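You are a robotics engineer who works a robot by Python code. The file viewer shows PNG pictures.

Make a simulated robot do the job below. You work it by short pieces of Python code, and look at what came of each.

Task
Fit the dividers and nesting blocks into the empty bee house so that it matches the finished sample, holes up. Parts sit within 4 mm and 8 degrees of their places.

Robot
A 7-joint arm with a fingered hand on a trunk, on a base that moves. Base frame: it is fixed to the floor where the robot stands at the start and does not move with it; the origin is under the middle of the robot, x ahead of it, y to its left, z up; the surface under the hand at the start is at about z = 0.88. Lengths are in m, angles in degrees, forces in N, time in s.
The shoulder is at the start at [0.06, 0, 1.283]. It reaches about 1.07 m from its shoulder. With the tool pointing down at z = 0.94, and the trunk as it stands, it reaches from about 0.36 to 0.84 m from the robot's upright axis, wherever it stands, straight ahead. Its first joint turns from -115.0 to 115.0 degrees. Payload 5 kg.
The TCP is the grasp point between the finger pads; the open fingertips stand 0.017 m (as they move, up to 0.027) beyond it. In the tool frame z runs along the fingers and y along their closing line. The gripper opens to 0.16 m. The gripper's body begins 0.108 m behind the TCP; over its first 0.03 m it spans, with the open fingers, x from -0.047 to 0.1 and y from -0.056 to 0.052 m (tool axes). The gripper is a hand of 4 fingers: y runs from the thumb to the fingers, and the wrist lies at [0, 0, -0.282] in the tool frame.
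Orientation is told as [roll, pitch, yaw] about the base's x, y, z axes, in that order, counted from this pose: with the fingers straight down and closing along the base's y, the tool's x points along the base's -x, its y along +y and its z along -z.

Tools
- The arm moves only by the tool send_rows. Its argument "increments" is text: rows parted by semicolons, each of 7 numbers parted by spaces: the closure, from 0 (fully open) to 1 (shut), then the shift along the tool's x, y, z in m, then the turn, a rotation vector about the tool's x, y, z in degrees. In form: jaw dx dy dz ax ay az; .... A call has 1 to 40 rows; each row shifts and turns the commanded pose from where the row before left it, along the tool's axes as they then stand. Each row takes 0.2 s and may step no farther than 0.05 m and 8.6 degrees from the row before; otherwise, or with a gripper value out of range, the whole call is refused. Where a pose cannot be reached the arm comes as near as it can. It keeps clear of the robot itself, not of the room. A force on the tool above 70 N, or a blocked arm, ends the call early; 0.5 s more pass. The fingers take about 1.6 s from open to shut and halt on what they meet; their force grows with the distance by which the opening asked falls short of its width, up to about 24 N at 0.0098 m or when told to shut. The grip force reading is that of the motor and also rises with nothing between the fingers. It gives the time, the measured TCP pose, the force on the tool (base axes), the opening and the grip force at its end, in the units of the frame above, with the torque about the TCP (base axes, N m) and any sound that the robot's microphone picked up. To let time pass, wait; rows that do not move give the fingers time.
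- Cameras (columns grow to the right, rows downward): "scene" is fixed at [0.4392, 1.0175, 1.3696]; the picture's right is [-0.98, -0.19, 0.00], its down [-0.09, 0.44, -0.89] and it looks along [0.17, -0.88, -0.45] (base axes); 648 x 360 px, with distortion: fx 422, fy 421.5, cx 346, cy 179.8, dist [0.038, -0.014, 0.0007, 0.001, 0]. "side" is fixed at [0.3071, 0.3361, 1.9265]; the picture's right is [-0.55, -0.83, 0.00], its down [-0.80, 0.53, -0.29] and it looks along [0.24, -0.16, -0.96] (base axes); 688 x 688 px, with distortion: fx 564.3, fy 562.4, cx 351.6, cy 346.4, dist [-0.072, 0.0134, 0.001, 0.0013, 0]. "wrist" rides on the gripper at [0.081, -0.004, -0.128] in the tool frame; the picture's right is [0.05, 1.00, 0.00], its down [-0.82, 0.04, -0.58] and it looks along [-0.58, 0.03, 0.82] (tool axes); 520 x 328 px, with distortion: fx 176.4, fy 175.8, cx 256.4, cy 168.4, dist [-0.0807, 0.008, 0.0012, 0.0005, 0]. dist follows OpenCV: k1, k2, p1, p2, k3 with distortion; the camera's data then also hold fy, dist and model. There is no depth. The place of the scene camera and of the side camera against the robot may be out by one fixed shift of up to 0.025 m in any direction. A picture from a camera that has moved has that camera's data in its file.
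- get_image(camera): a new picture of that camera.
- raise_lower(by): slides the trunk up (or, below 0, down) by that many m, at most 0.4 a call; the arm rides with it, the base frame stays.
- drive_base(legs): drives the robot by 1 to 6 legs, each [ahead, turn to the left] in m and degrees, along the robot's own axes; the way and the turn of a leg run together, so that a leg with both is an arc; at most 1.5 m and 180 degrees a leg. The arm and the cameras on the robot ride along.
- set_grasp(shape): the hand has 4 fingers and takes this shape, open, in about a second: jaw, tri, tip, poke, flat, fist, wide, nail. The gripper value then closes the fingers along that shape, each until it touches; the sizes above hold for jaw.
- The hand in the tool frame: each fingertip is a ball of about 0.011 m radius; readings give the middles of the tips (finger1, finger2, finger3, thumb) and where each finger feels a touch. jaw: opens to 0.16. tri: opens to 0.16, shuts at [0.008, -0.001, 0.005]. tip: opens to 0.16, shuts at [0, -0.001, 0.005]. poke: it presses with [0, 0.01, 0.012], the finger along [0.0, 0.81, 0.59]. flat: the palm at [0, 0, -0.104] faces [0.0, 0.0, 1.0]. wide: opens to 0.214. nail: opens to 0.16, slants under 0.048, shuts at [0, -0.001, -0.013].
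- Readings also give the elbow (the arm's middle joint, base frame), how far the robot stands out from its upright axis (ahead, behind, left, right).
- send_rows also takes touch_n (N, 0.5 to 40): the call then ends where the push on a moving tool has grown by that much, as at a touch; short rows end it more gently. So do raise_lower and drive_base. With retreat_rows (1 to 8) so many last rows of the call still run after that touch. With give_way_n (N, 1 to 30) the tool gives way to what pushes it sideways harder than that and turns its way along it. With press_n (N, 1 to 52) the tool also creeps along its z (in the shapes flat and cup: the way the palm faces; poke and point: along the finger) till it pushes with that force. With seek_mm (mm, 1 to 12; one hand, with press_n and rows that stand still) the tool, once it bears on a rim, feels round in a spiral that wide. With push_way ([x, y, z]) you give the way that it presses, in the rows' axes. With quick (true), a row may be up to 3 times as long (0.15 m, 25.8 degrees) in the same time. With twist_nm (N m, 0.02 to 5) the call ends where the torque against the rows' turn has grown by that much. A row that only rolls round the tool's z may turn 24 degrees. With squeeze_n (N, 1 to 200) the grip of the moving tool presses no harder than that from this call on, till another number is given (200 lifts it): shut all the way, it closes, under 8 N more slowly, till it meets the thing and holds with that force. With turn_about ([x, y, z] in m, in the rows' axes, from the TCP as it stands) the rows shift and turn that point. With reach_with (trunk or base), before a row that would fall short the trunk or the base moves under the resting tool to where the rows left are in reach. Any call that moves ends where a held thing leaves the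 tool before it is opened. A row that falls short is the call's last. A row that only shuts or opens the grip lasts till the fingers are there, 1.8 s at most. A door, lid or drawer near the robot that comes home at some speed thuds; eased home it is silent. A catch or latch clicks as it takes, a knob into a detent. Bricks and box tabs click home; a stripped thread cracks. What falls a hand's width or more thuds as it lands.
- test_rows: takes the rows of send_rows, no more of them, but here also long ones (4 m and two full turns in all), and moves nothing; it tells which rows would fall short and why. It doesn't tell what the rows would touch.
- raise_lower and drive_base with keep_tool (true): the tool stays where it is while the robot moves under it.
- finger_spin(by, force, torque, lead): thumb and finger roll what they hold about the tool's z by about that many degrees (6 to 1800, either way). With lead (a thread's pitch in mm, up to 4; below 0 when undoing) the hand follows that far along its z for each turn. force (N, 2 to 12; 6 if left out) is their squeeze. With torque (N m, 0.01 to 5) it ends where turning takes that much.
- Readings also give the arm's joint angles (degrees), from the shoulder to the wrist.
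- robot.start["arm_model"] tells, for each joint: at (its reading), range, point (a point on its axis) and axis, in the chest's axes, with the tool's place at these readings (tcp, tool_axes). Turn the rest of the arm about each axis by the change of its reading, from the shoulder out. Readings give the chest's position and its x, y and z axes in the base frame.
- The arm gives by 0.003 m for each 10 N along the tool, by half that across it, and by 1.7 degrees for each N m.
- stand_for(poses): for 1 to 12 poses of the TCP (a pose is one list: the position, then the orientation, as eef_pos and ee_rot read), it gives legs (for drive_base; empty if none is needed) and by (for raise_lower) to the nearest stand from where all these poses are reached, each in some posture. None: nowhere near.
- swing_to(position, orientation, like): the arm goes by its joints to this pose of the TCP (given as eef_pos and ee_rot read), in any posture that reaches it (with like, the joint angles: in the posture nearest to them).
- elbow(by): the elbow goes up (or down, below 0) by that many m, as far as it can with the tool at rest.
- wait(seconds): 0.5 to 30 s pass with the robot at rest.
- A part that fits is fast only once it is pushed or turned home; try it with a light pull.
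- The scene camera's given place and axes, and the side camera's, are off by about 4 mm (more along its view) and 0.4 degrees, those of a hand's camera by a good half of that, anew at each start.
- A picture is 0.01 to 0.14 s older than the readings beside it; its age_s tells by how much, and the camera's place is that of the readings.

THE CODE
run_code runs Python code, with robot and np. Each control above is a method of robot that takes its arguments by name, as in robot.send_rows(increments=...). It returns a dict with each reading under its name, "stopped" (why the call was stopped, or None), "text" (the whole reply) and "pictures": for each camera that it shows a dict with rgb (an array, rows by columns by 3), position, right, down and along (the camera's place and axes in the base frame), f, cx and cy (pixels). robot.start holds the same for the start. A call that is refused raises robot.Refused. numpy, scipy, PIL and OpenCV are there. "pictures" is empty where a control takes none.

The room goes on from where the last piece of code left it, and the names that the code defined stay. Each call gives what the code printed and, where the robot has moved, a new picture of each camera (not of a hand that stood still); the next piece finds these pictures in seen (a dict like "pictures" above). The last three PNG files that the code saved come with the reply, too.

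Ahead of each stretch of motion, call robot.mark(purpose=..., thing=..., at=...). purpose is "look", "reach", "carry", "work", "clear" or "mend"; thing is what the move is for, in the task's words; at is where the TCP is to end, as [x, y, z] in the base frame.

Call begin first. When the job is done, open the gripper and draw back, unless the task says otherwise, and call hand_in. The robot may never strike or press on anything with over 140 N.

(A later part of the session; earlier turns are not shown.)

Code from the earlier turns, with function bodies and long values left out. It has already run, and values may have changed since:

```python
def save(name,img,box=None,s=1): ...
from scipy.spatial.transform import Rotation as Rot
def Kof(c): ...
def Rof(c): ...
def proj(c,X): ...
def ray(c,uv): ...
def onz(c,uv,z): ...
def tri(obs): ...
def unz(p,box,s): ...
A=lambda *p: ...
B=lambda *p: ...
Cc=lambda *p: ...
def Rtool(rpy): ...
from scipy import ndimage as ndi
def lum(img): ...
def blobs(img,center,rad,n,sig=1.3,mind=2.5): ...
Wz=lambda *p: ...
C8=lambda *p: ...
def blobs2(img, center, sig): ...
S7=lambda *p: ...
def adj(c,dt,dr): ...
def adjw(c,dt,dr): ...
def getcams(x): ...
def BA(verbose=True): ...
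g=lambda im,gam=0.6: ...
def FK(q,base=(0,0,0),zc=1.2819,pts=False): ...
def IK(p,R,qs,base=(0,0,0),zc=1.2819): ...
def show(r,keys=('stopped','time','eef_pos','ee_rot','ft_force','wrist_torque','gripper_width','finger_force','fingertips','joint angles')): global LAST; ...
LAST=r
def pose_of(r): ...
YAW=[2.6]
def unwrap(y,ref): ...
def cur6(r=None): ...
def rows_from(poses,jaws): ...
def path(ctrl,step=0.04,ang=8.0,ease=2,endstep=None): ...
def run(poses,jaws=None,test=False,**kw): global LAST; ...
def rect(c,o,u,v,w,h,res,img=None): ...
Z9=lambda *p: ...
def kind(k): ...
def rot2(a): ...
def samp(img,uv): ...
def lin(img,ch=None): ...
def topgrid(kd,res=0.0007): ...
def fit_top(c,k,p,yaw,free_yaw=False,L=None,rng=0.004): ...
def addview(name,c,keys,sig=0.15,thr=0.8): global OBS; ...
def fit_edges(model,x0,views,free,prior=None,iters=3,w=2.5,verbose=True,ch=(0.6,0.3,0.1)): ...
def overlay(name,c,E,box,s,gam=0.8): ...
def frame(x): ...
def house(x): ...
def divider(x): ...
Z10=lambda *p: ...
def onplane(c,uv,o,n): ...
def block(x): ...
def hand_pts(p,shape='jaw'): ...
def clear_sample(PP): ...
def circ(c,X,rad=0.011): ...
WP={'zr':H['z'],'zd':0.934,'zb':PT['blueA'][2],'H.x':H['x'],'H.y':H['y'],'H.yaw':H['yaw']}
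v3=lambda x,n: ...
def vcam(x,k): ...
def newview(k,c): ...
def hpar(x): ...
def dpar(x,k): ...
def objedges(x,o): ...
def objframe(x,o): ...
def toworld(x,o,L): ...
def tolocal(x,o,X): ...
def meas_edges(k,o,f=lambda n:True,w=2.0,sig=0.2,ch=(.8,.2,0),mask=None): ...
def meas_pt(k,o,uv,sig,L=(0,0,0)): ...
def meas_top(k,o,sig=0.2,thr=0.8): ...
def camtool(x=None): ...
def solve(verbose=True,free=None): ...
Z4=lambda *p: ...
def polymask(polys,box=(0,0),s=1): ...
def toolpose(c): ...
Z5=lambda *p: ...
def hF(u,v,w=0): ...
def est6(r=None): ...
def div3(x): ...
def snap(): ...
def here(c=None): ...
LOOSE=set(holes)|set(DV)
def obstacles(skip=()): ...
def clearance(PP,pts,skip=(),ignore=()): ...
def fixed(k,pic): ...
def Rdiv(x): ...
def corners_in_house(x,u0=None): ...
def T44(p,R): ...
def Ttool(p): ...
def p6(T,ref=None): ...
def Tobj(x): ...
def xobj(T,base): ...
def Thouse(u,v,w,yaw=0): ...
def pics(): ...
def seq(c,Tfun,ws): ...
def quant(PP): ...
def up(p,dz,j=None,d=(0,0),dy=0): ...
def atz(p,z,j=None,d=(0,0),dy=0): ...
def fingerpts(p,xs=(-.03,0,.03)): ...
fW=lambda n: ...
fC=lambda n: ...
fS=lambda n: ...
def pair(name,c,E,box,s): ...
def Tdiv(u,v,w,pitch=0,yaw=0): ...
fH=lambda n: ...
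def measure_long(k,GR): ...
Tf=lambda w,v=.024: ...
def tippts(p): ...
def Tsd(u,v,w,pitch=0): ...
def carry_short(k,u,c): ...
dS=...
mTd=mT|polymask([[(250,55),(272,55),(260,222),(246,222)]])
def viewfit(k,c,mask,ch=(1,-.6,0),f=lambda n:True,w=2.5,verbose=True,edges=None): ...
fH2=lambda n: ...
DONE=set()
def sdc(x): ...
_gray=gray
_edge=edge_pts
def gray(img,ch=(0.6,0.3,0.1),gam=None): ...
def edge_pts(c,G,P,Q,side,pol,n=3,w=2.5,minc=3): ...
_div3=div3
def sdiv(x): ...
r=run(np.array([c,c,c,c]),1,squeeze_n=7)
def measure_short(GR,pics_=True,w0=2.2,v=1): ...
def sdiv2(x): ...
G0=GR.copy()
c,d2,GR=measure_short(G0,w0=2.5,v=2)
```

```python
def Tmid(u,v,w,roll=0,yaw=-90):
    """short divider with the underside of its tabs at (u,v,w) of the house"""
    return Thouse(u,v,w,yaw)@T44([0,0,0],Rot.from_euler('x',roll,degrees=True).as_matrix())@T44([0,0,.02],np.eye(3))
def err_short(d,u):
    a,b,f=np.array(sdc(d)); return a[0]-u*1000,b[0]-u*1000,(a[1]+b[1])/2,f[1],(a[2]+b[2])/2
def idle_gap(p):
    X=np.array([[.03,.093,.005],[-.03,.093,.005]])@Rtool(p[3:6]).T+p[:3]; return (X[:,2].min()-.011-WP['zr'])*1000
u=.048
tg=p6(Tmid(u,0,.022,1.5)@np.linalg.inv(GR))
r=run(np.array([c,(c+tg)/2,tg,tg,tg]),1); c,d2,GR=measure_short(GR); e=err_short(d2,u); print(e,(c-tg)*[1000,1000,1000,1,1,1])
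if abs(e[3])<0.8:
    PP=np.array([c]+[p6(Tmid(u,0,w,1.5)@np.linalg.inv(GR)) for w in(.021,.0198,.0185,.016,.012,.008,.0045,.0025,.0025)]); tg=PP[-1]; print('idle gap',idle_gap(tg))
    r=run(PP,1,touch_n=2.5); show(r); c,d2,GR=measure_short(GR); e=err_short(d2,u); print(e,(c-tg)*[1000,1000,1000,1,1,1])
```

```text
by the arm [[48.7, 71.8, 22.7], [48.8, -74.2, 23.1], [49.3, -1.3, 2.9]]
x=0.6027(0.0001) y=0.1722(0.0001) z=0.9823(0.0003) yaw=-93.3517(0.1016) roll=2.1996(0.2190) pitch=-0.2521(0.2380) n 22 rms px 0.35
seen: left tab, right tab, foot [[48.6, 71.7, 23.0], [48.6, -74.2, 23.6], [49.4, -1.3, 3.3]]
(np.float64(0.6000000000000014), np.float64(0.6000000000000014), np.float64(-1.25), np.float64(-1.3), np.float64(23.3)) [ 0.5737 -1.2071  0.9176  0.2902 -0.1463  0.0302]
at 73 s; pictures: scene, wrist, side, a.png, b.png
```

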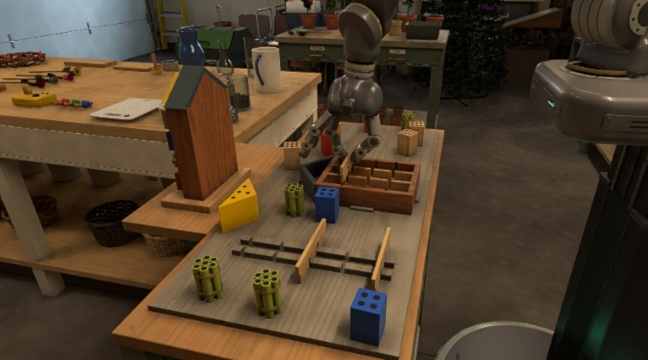

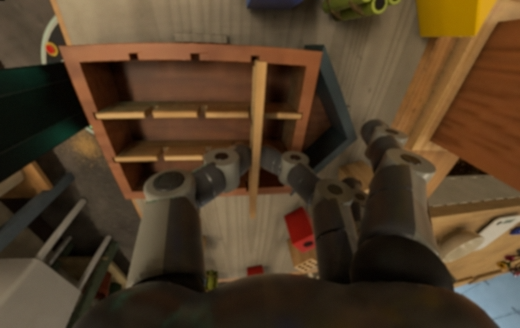

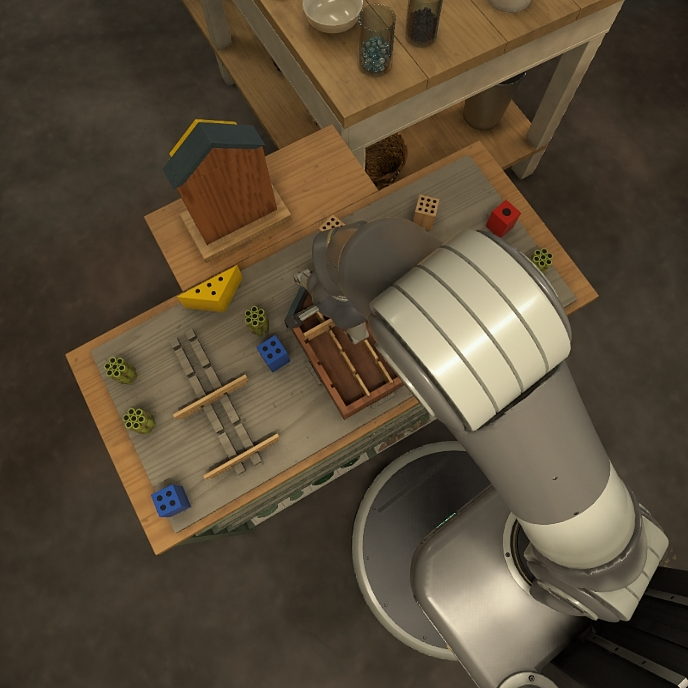

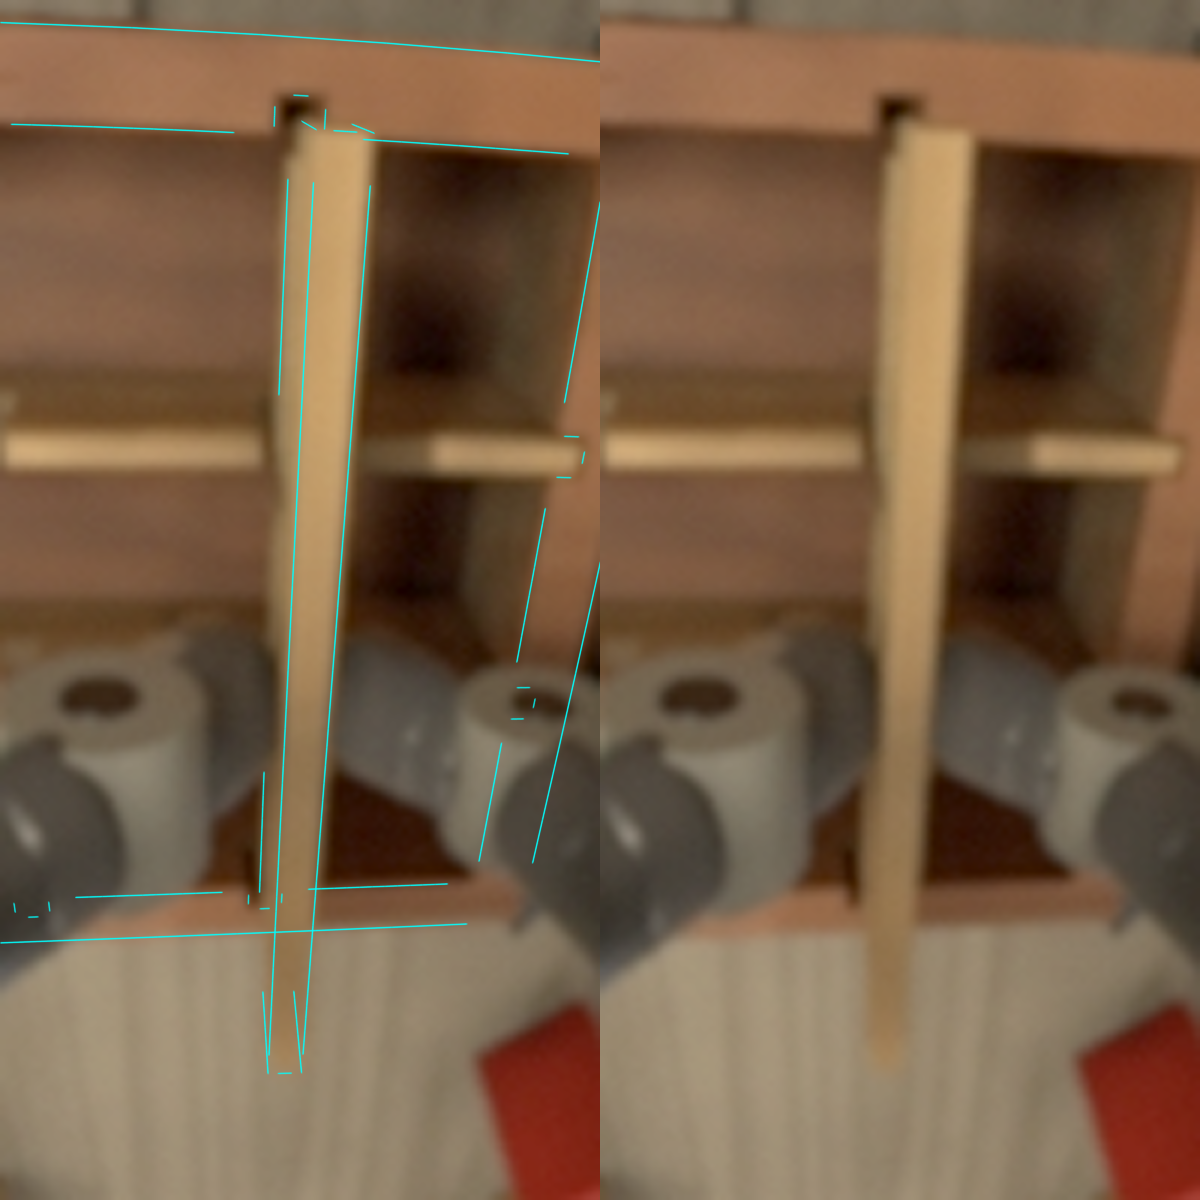

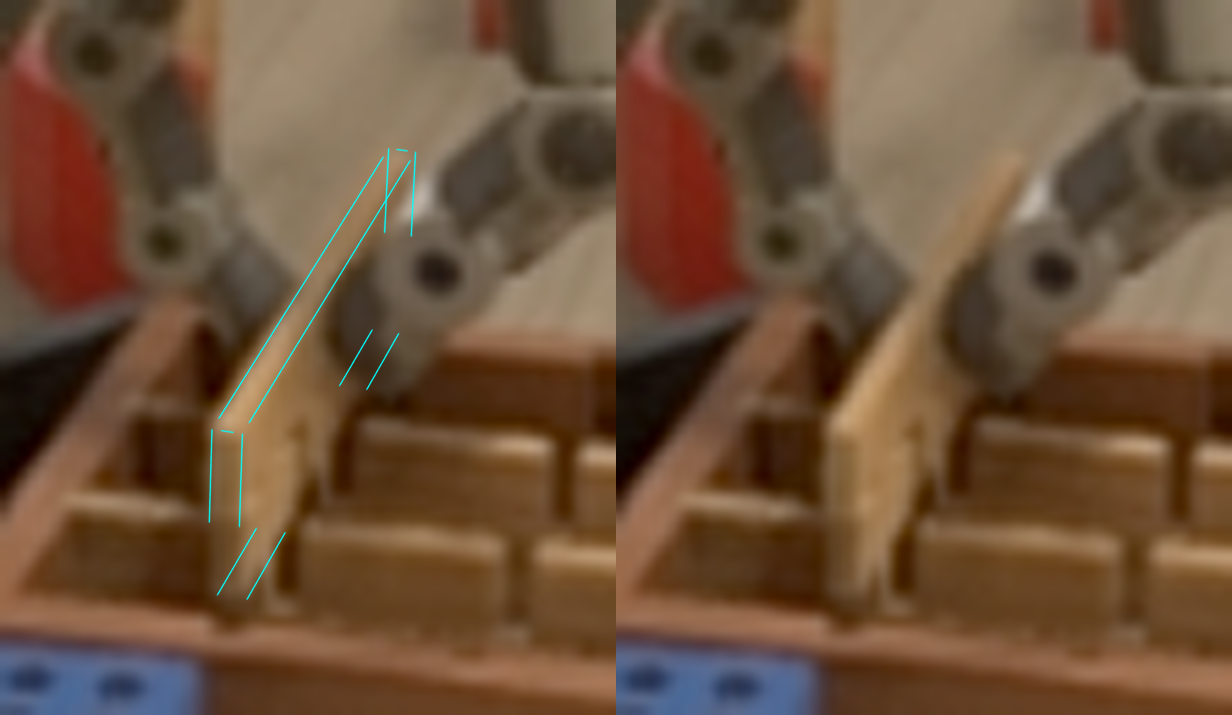

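```python
Q=pics(); w=viewfit('W',Q['wrist'],mTd,f=fH2,w=3)
LD={}
for nm,v in(('left',.024),('right',-.024)):
    p=hF(0,v,0); x0=dict(x=p[0],y=p[1],z=p[2],yaw=WP['H.yaw'],l=.097,t=.006,w=.007)
    ok=('slotP0','slotM0','slotP1','slotM1','topP0','topM0','topP1','topM1','topP2','topM2') if nm=='left' else ('slotP0','slotM0','topP0','topM0')
    for lab,vw in(('wrist',[(w,lambda n:n in ok)]),('side',[(fixed('S',Q['side']),lambda n:n in('slotP0','slotM0','slotP1','slotM1','topP0','topM0','topP1','topM1','endM'))])):
        x=fit_edges(divider,x0,vw,['x','y','w','t'],w=2,verbose=0,ch=(0,1,0)); print(nm,lab,(tolocal(WP,'H',np.array([x['x'],x['y'],x['z']]))*1000).round(2),round(x['w']*1000,1),round(x['t']*1000,1))
E=list(objedges(WP,'H').values())+[e for v in(.024,-.024) for e in divider(dict(x0,x=hF(0,v)[0],y=hF(0,v)[1])).values()]
overlay('a.png',w,E,(80,40,320,175),6,.7)
```

```text
W dt [ 0.1 -0.6 -0.8] dr [-0.03  0.02 -0.1 ] n 21 rms 0.22
left wrist [ 0.26 23.95  0.  ] 7.8 5.2
left side [ 0.42 23.23  0.  ] 7.6 5.2
right wrist [  0.32 -22.97   0.  ] 7.6 5.3
right side [  0.56 -24.19   0.  ] 7.5 5.2
at 73 s; pictures: a.png
```

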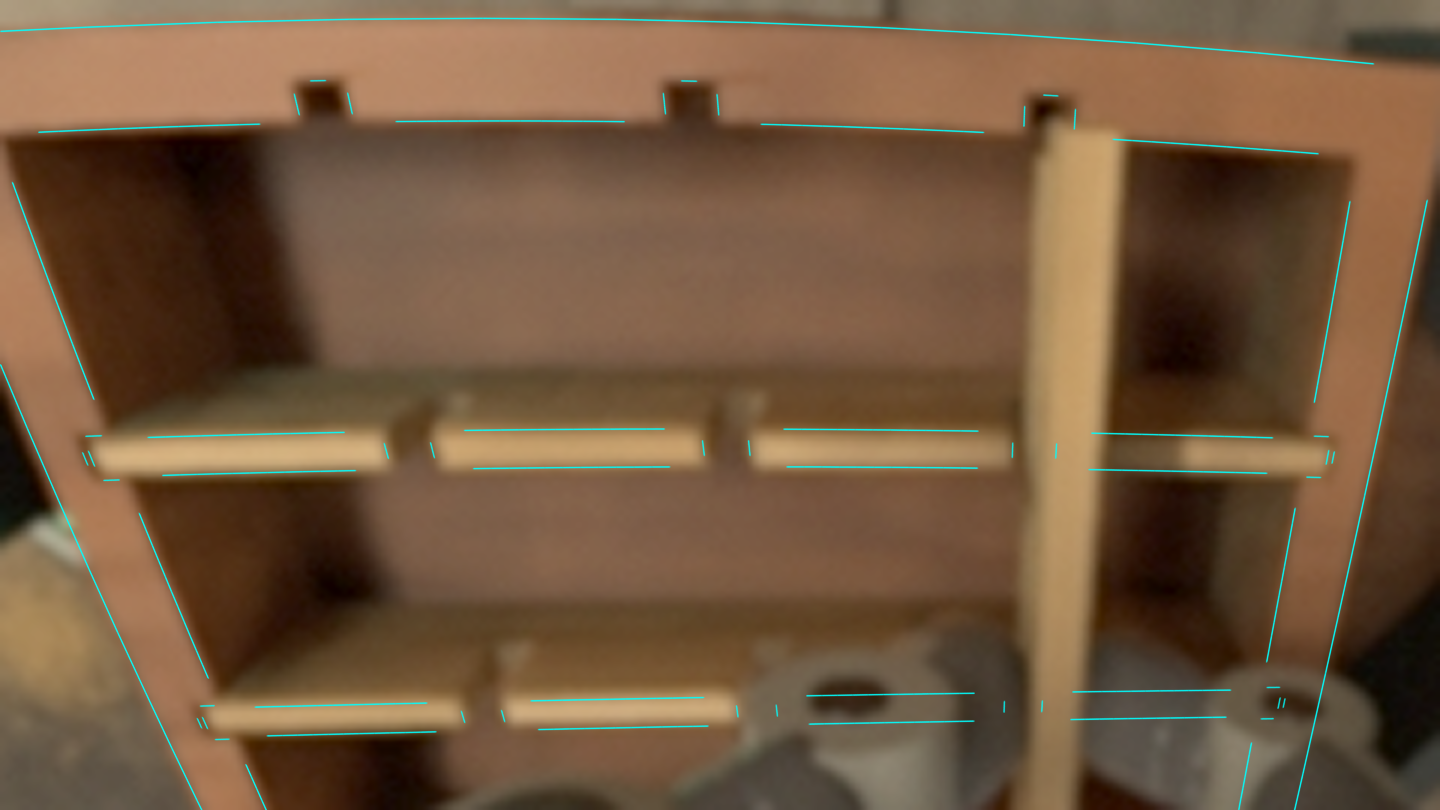

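```python
u=.0481
PP=np.array([c]+[p6(Tmid(u,0,w,1.5)@np.linalg.inv(GR)) for w in(.0225,.0215,.0203,.019,.017,.013,.009,.005,.0025,.0025)]); tg=PP[-1]; print('idle gap',idle_gap(tg))
r=run(PP,1,touch_n=2.5); show(r); c,d2,GR=measure_short(GR); e=err_short(d2,u); print(np.round(e,1),(c-tg)*[1000,1000,1000,1,1,1])
```

```text
idle gap 11.191715372226074
stopped=None | time=74.8 | eef_pos=[0.6057, 0.1709, 0.9567] | ee_rot=[6.1, 0.6, -93.1] | ft_force=[0.1, -0.4, -0.5] | wrist_torque=[0.0, 0.0, -0.02] | gripper_width=0.0028 | finger_force=6.8 | fingertips=[[0.0298, 0.0937, 0.0049], [-0.0002, 0.0085, 0.0062], [-0.0296, 0.095, 0.0045], [0.0006, -0.0174, 0.0035]] | joint angles=[-16.0, 36.0, -18.2, 121.2, 24.8, 23.9, -27.1]
by the arm [[48.0, 72.9, 2.1], [48.1, -73.1, 1.9], [48.6, -0.1, -18.0]]
x=0.6025(0.0001) y=0.1733(0.0001) z=0.9607(0.0003) yaw=-93.2984(0.0895) roll=1.3794(0.2375) pitch=0.0953(0.2315) n 21 rms px 0.15
seen: left tab, right tab, foot [[48.0, 73.0, 1.8], [48.2, -73.0, 1.6], [48.6, 0.0, -18.3]]
[-0.1  0.1  0.   0.   1.7] [-0.0851 -0.1149 -0.5247  0.0293  0.0948  0.0343]
at 75 s; pictures: scene, wrist, side, a.png, b.png
```

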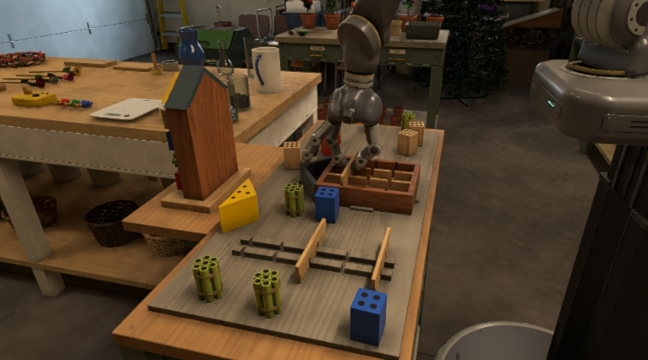

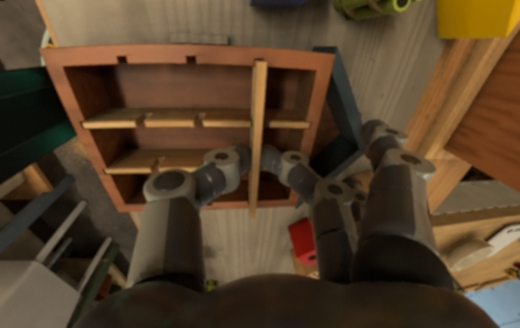

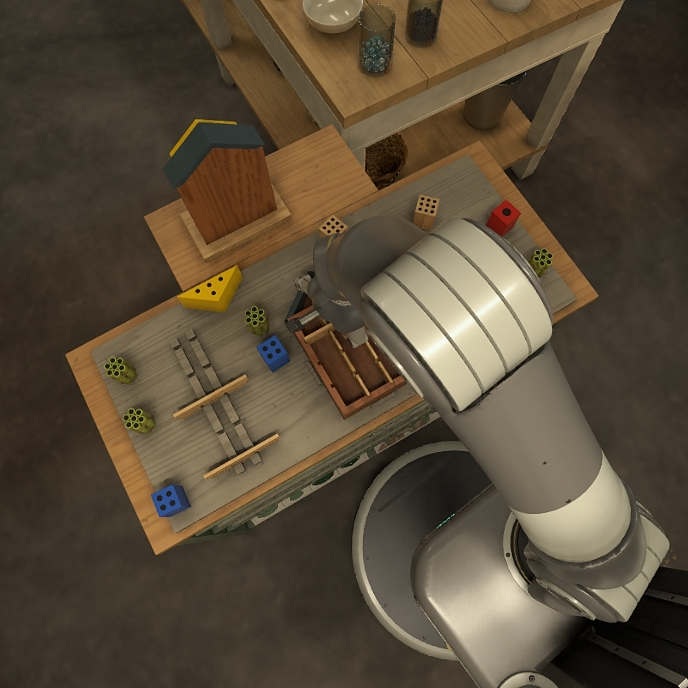

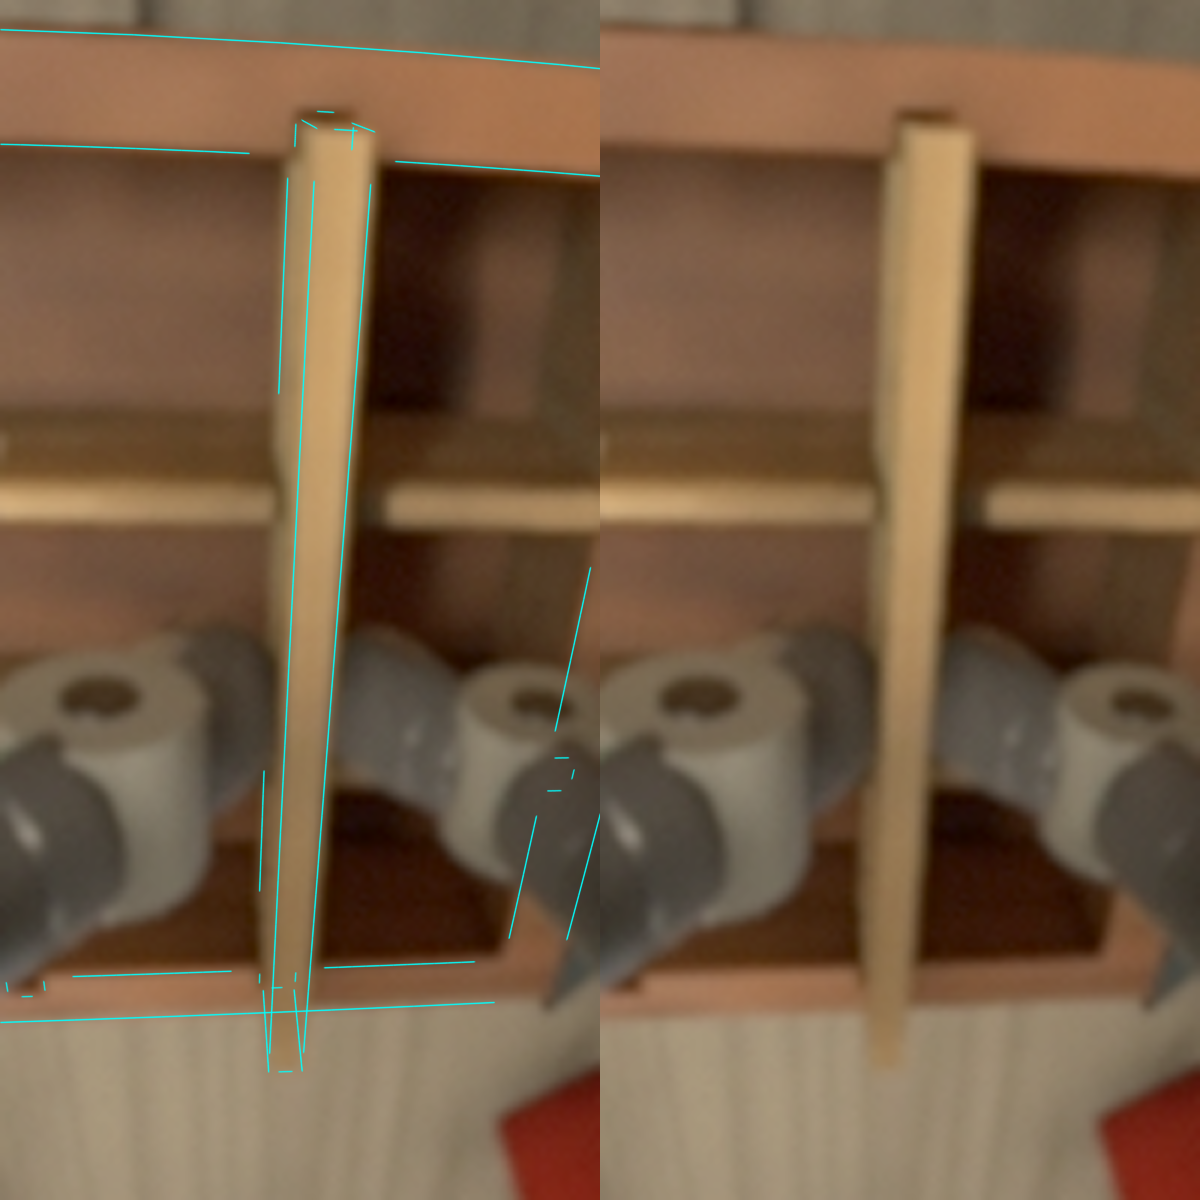

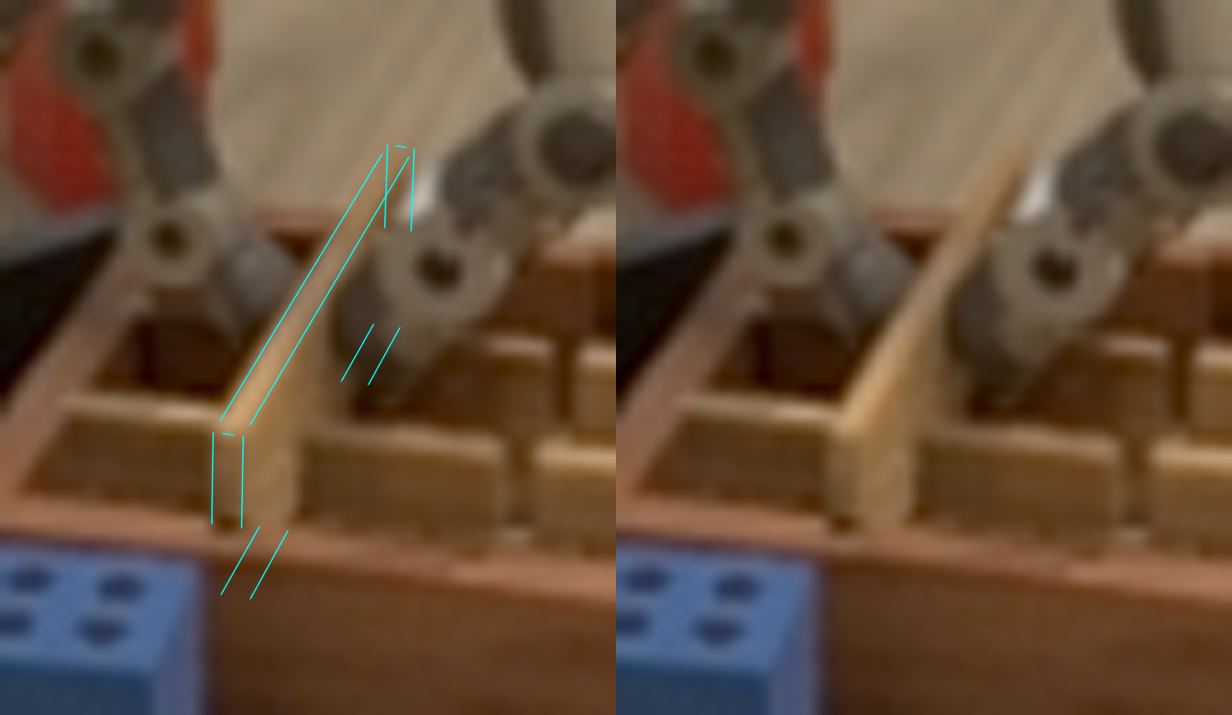

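```python
def lean(p,deg,pc=(0,-.0045,.005)):
    """turn the hand about the pinch so that the fingers' side rises"""
    pc=np.array(pc); R=Rot.from_euler('x',-deg,degrees=True).as_matrix()
    return p6(Ttool(p)@T44(pc-R@pc,R),p[5])
def seat_short(c,GR,u,extra=8.0):
    ws=np.r_[.001,.0002,-.0006,-.0016,-.003,-.005,-.0075,-.010,-.0125,-.015,-.017,-.0185,-.0197,-.0207,-.0217]
    PP=[c]
    for w in ws:
        f=np.clip((-w-.004)/.016,0,1)
        PP.append(lean(p6(Tmid(u,0,w,1.5-f)@np.linalg.inv(GR)),(extra+1)*f))
    return np.array(PP)
PP=seat_short(c,GR,u); print(np.c_[PP[:,3],[idle_gap(p) for p in PP]].round(1).T)
if PP[-1,3]>c[3]:
    r=run(PP,1,touch_n=5); show(r); print(r.get('touch'))
    G0=np.linalg.inv(Ttool(here()))@Tmid(u,0,-.02,0)
    c,d2,G1=measure_short(G0); print(c)
```

```text
[[ 6.1  6.2  6.2  6.2  6.2  6.2  6.7  7.9  9.2 10.4 11.7 12.7 13.4 14.  14.2 14.2]
 [10.7 10.2  9.4  8.6  7.6  6.2  5.1  4.7  4.3  3.9  3.5  3.1  2.9  2.7  1.9  0.9]]
stopped=None | time=78.0 | eef_pos=[0.6054, 0.1722, 0.9361] | ee_rot=[13.7, 0.8, -93.2] | ft_force=[-0.8, 0.7, 2.4] | wrist_torque=[-0.02, 0.04, 0.0] | gripper_width=0.0035 | finger_force=6.7 | fingertips=[[0.0298, 0.0937, 0.0049], [-0.0002, 0.0085, 0.0062], [-0.0296, 0.095, 0.0045], [0.0006, -0.0174, 0.0035]] | joint angles=[-6.4, 36.0, -6.1, 127.0, 34.2, 4.9, -28.7]
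[None, [0.0005, 0.0004, 0.0044], None, [0.0011, -0.0075, 0.0052]]
by the arm [[47.6, 73.1, -20.3], [47.3, -72.9, -20.2], [47.4, 0.1, -40.2]]
x=0.6033(0.0001) y=0.1741(0.0001) z=0.9376(0.0003) yaw=-93.9770(0.1316) roll=2.2396(0.2570) pitch=-1.5913(0.2389) n 19 rms px 0.36
seen: left tab, right tab, foot [[49.9, 73.2, -23.4], [48.3, -72.7, -19.4], [49.9, -0.3, -41.4]]
[  0.606    0.1724   0.9354  13.7217   0.6734 -93.2135]
at 78 s; pictures: scene, wrist, side, a.png, b.png
```

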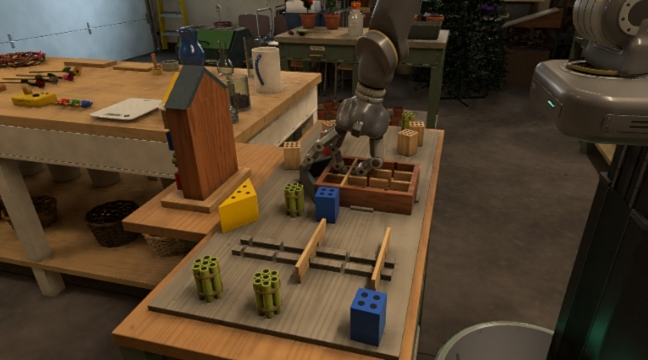

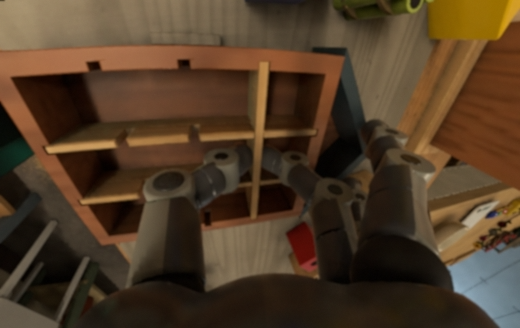

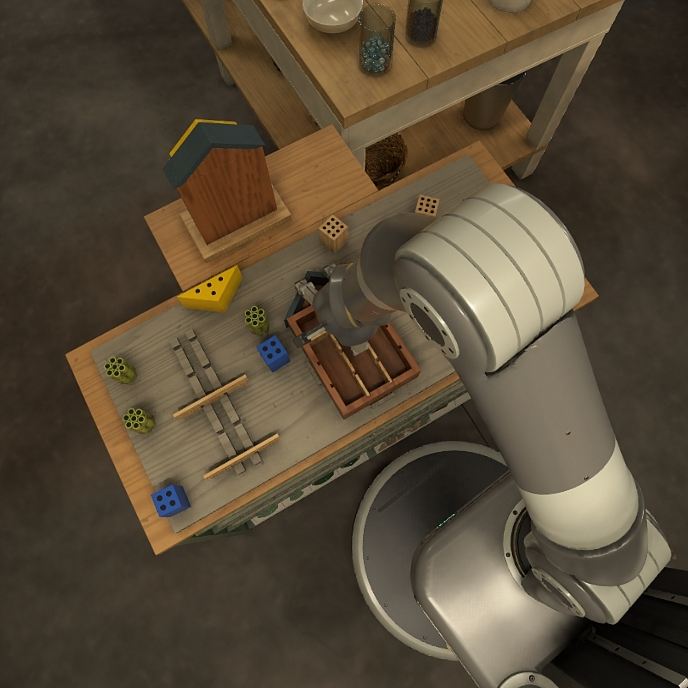

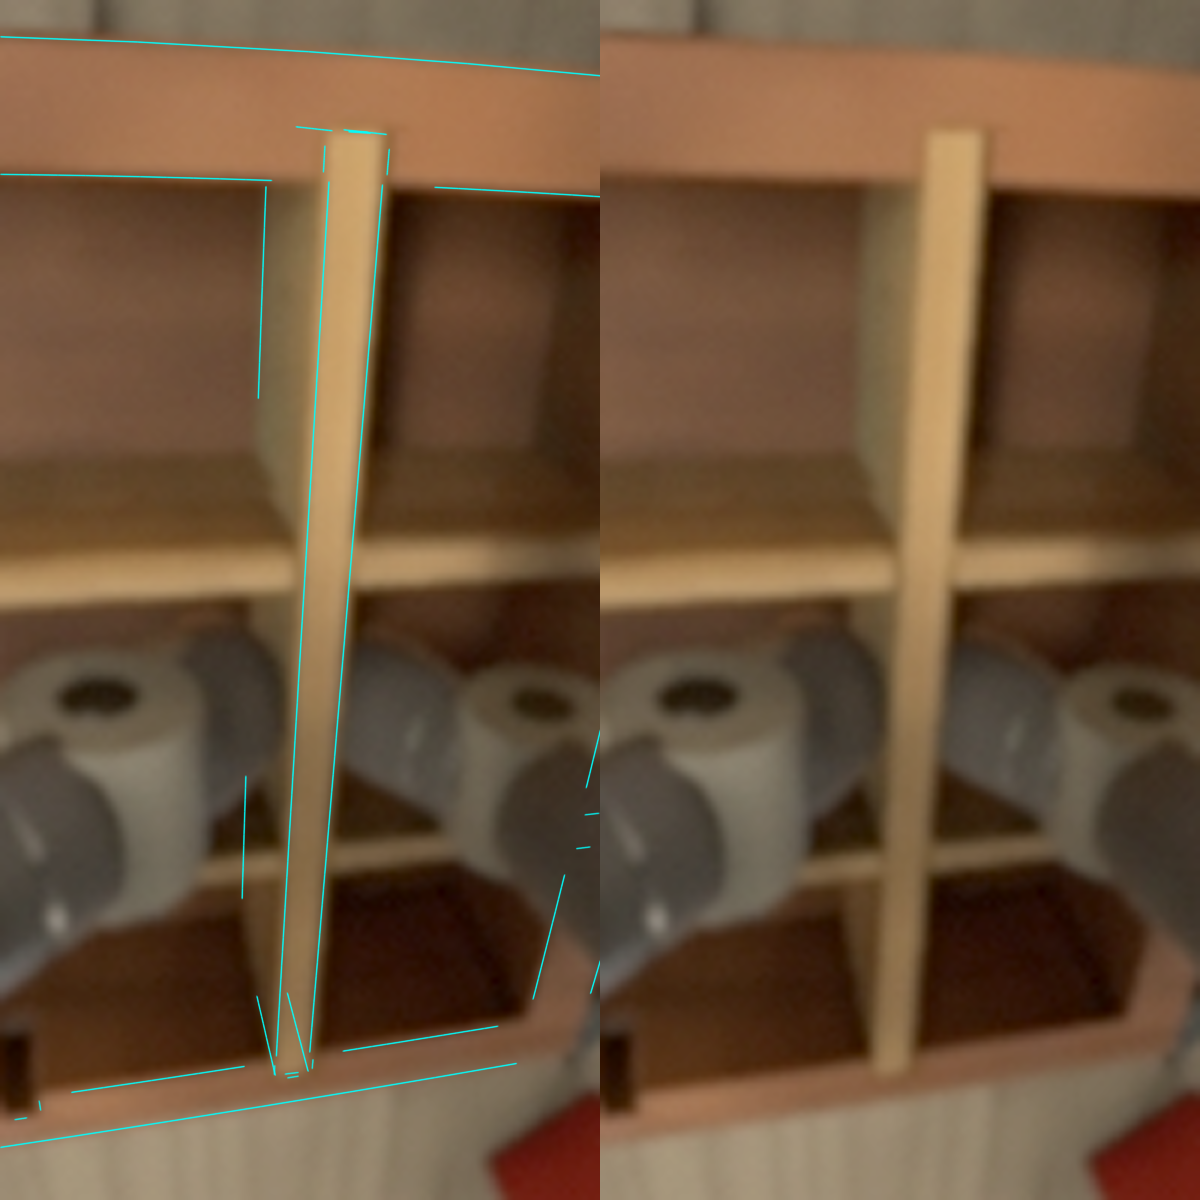

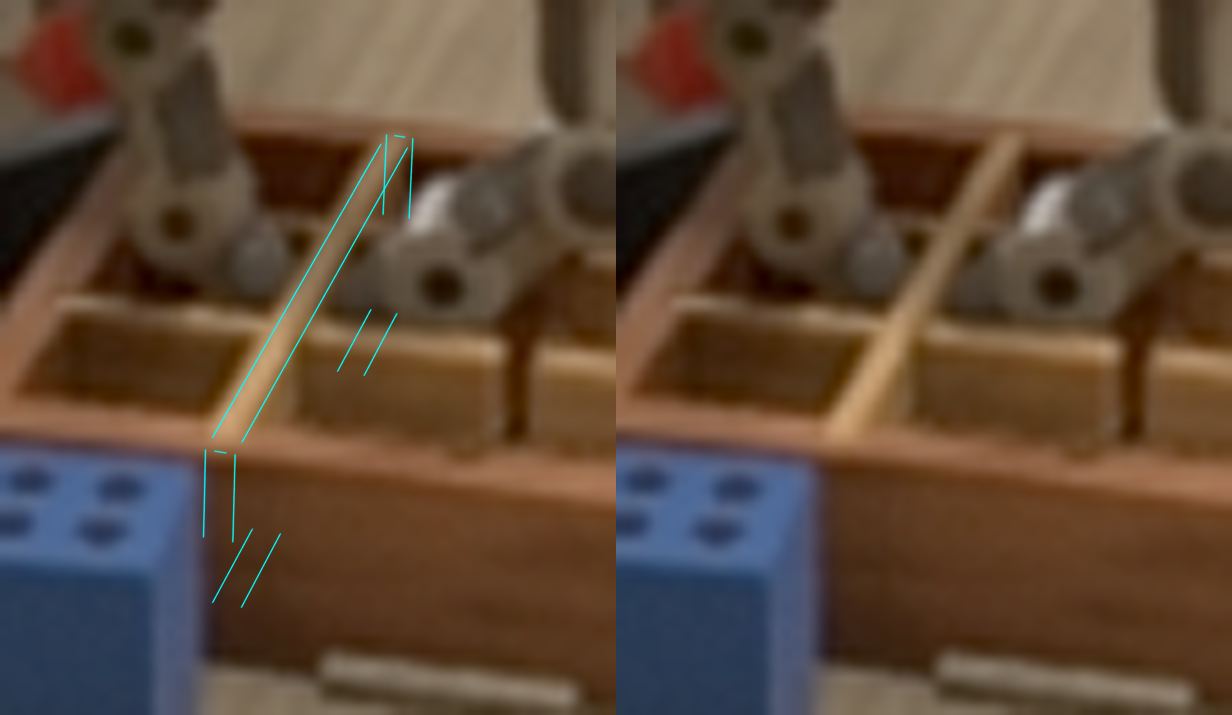

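```python
DONE.add(2)
_run=run
CMD=up(c,-.001)
def run(poses,jaws=None,test=False,**kw):
    global CMD
    r=_run(poses,jaws,test,**kw)
    if not test:
        if r['stopped']: CMD=here()
        else: CMD=p6(Ttool(CMD)@np.linalg.inv(Ttool(poses[0]))@Ttool(poses[-1]))
    return r
def sync(c,a=.5):
    global CMD
    print('seen - commanded',((c-CMD)*[1000,1000,1000,1,1,1]).round(1)); CMD=CMD+a*(c-CMD)
def tippts(p): return fingerpts(p,(0,))+[[x,y,z] for x in(-.041,-.03,-.019,.019,.03,.041) for y,z in((.093,.016),(.104,.006),(.082,.008))]
GS=T44([0,-.0035,-.003],Rot.from_euler('x',4.5,degrees=True).as_matrix()@np.diag([-1,1,-1.]))
d=dpar(WP,'s2'); d['yaw']-=180
tg=p6(Tobj(d)@np.linalg.inv(GS),-90); c=CMD.copy()
robot.mark(purpose='clear',thing='short divider',at=list(up(c,.03)[:3]))
r=run(np.array([up(c,0,1),up(c,0,.91),up(c,0,.91)]),squeeze_n=11); show(r,('stopped','gripper_width','ft_force','fingertips'))
PP=quant(path([up(c,0,.91),up(c,.035,.91),np.r_[c[0],c[1]+.03,1.03,8,0,c[5],.91],atz(tg,1.04,.86,(0,-.04)),atz(tg,1.022,.86)],step=.035))
print(len(PP),clearance(PP[3:],tippts))
robot.mark(purpose='reach',thing='short divider',at=list(tg[:3]))
r=run(PP); show(r,('stopped','eef_pos','ee_rot','fingertips'))
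r=robot.raise_lower(by=-0.06); show(r); print(r['chest position']); CMD[2]-=0.06
c=here(); sync(c,.5); print(c,tg)
```

```text
stopped=None | gripper_width=0.0126 | ft_force=[-0.3, 0.4, 0.2] | fingertips=[[0.0297, 0.1233, -0.0129], [-0.0003, 0.018, 0.0072], [-0.0301, 0.1221, -0.0122], [0.0005, -0.0207, 0.0038]]
13 [('house', 39.8, 0.0), ('blueB', 61.6, 3.0), ('gr3', 66.4, 0.5), ('s2', 73.6, 9.0)]
stopped=None | eef_pos=[0.6238, 0.4442, 1.0217] | ee_rot=[4.5, 0.0, -93.3] | fingertips=[[0.0303, 0.1246, -0.0148], [0.0002, 0.0217, 0.0078], [-0.0299, 0.1244, -0.0144], [0.0002, -0.0239, 0.0046]]
stopped=None | time=83.7 | eef_pos=[0.6225, 0.4445, 0.9626] | ee_rot=[4.8, 0.1, -93.2] | ft_force=[0.3, -0.4, 0.0] | wrist_torque=[0.02, 0.0, -0.01] | gripper_width=0.02 | finger_force=0.1 | fingertips=[[0.0303, 0.1246, -0.0148], [0.0002, 0.0217, 0.0078], [-0.0299, 0.1244, -0.0144], [0.0002, -0.0239, 0.0046]] | joint angles=[-52.6, 41.3, -30.4, 100.8, 13.8, 47.7, 3.1]
[0.0674, 0.1454, 1.2258]
seen - commanded [-0.4  2.7 -0.6  0.2  0.  -0. ]
[  0.623    0.4455   0.9614   4.7057   0.0437 -93.193 ] [  0.6234   0.4428   0.9285   4.5     -0.     -93.1895]
at 84 s; pictures: scene, wrist, side
```

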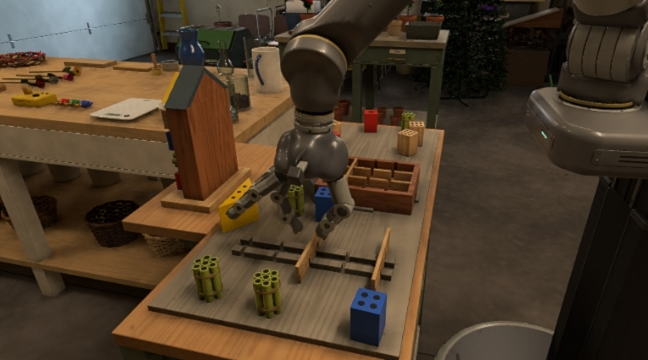

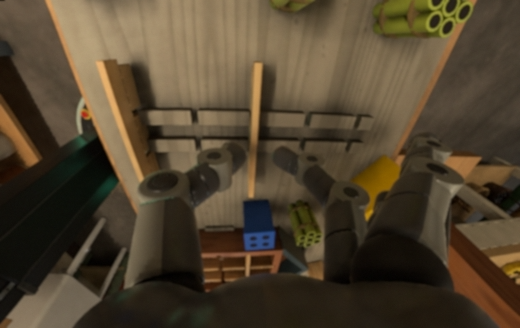

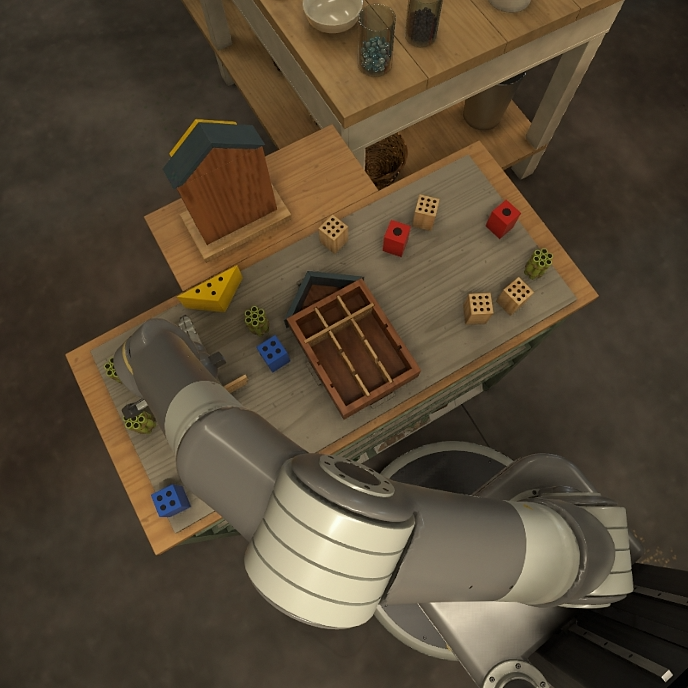

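```python
def objview(c,o,mask):
    E=objedges(WP,o); return viewfit('W',c,mask,ch=(.8,.2,0),edges=E,w=3)
m5=polymask([[(122,328),(132,240),(138,185),(160,167),(195,165),(200,150),(235,142),(248,150),(245,172),(215,200),(205,212),(205,290)],[(272,148),(290,145),(320,160),(345,180),(365,190),(400,140),(430,130),(465,180),(450,260),(470,328),(322,328),(325,210),(275,168)],[(70,328),(110,295),(250,274),(400,285),(470,328)]])
E={k+n:e for k in('s1','s2') for n,e in objedges(WP,k).items()}
w=viewfit('W',seen['wrist'],m5,ch=(.8,.2,0),edges=E,w=3); c=toolpose(w); c[5]=unwrap(c[5],YAW[0]); sync(c,.6)
JS=0.99
PP=path([up(c,0,.86),up(tg,.018,.86),up(tg,0,.86)],step=.015,ease=1)
r=run(np.r_[PP,[up(tg,0,JS)],[up(tg,0,JS)],[up(tg,0,JS)]]); show(r); print(r.get('touch'))
def carry_short(k,u,J):
    c=CMD.copy(); tg=p6(Tmid(u,0,.025,.5)@np.linalg.inv(GS),-90)
    dv=(tg[:2]-c[:2])/np.linalg.norm(tg[:2]-c[:2])
    PP=path([c,atz(c,.985),atz(c,1.03,d=dv*.02),atz(tg,1.04,d=-dv*.025),up(tg,.022),tg],step=0.035)
    PP=np.r_[PP,[tg],[tg]]
    print(len(PP),clearance(PP,[[x,0,0.038] for x in np.linspace(-.073,.073,11)],skip=[k]))
    robot.mark(purpose='carry',thing='short divider',at=list(up(tg,-.045)[:3]))
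    r=run(PP,J); LOOSE.discard(k); show(r); print(r.get('touch')); return tg
if r['finger_force']>4.5 and sum(t is not None for t in r['touch'])>=2:
    tg=carry_short('s2',0,JS)
    G0=GS.copy(); ft=np.array(LAST['fingertips']); G0[1,3]=(ft[1,1]+ft[3,1])/2+.001
    c,d2,GR=measure_short(G0,w0=3,v=2); sync(c); print(np.round(err_short(d2,0),1)); print(GR)
```

```text
W dt [-0.1 -1.5  0.3] dr [-0.01  0.03  0.01] n 15 rms 0.25
seen - commanded [-0.3 -0.2 -0.   0.1  0.   0. ]
stopped=None | time=86.6 | eef_pos=[0.6243, 0.4423, 0.9286] | ee_rot=[4.6, 0.0, -93.2] | ft_force=[-0.8, 0.0, 0.7] | wrist_torque=[-0.04, 0.05, 0.0] | gripper_width=0.0022 | finger_force=11.0 | fingertips=[[0.0303, 0.1052, -0.0002], [-0.0002, 0.0102, 0.0064], [-0.03, 0.105, -0.0001], [-0.0001, -0.0137, 0.0043]] | joint angles=[-50.8, 44.5, -28.2, 100.7, 16.5, 43.9, 2.9]
[None, [0.0002, 0.0019, 0.0034], None, [0.0003, -0.0035, 0.0053]]
16 [('house', 4.5, 13.0), ('blueB', 31.3, 3.75), ('gr2', 40.4, 0.0), ('gr3', 74.5, 4.75)]
stopped=None | time=89.9 | eef_pos=[0.5568, 0.176, 0.9825] | ee_rot=[4.9, -0.2, -93.6] | ft_force=[-0.2, 0.2, 0.4] | wrist_torque=[-0.03, 0.02, -0.01] | gripper_width=0.0022 | finger_force=11.5 | fingertips=[[0.0294, 0.098, 0.0035], [-0.0002, 0.0102, 0.0064], [-0.0296, 0.0957, 0.0038], [-0.0001, -0.0137, 0.0043]] | joint angles=[-32.4, 22.4, -34.0, 129.0, 15.4, 33.9, -22.3]
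[None, [-0.0001, 0.0019, 0.0051], None, [0.0002, -0.0038, 0.0062]]
W dt [ 0.5 -1.4 -1.1] dr [-0.02  0.03 -0.13] n 17 rms 0.46
by the arm [[0.2, 72.5, 26.3], [-0.7, -73.4, 26.6], [-0.0, -0.5, 6.5]]
x=0.5553(0.0001) y=0.1763(0.0001) z=0.9877(0.0004) yaw=-94.0624(0.1020) roll=-4.5635(0.2406) pitch=-0.6769(0.2704) n 22 rms px 0.47
  view 0 {'endP': [0.03], 'endM': [-0.05], 'TP0': [-0.24], 'TP1': [-0.13], 'TP2': [0.03], 'TP3': [0.14], 'TP4': [-0.01], 'TP5': [-0.05], 'TM5': [1.46], 'BM0': [0.18], 'BM1': [0.02], 'BM2': [-0.04]}
  view 1 {'topP0': [0.59], 'topP1': [0.59], 'topP3': [0.6], 'endP': [-0.64], 'topM0': [-0.24], 'topM3': [-0.6], 'endM': [0.16], 'vendbP': [0.29], 'botBM': [-0.69], 'vendbM': [0.34]}
seen: left tab, right tab, foot [[-0.4, 73.0, 27.9], [-2.2, -73.0, 29.6], [-2.9, -0.2, 8.8]]
seen - commanded [-3.  -0.2  1.2  0.  -0.1 -0.4]
[-0.4 -2.2  0.  -0.2 28.8]
[[-0.9999 -0.0068  0.0089  0.0006]
 [-0.0053  0.9861  0.1663  0.0001]
 [-0.0099  0.1663 -0.986  -0.0051]
 [ 0.      0.      0.      1.    ]]
at 90 s; pictures: scene, wrist, side, a.png, b.png
```

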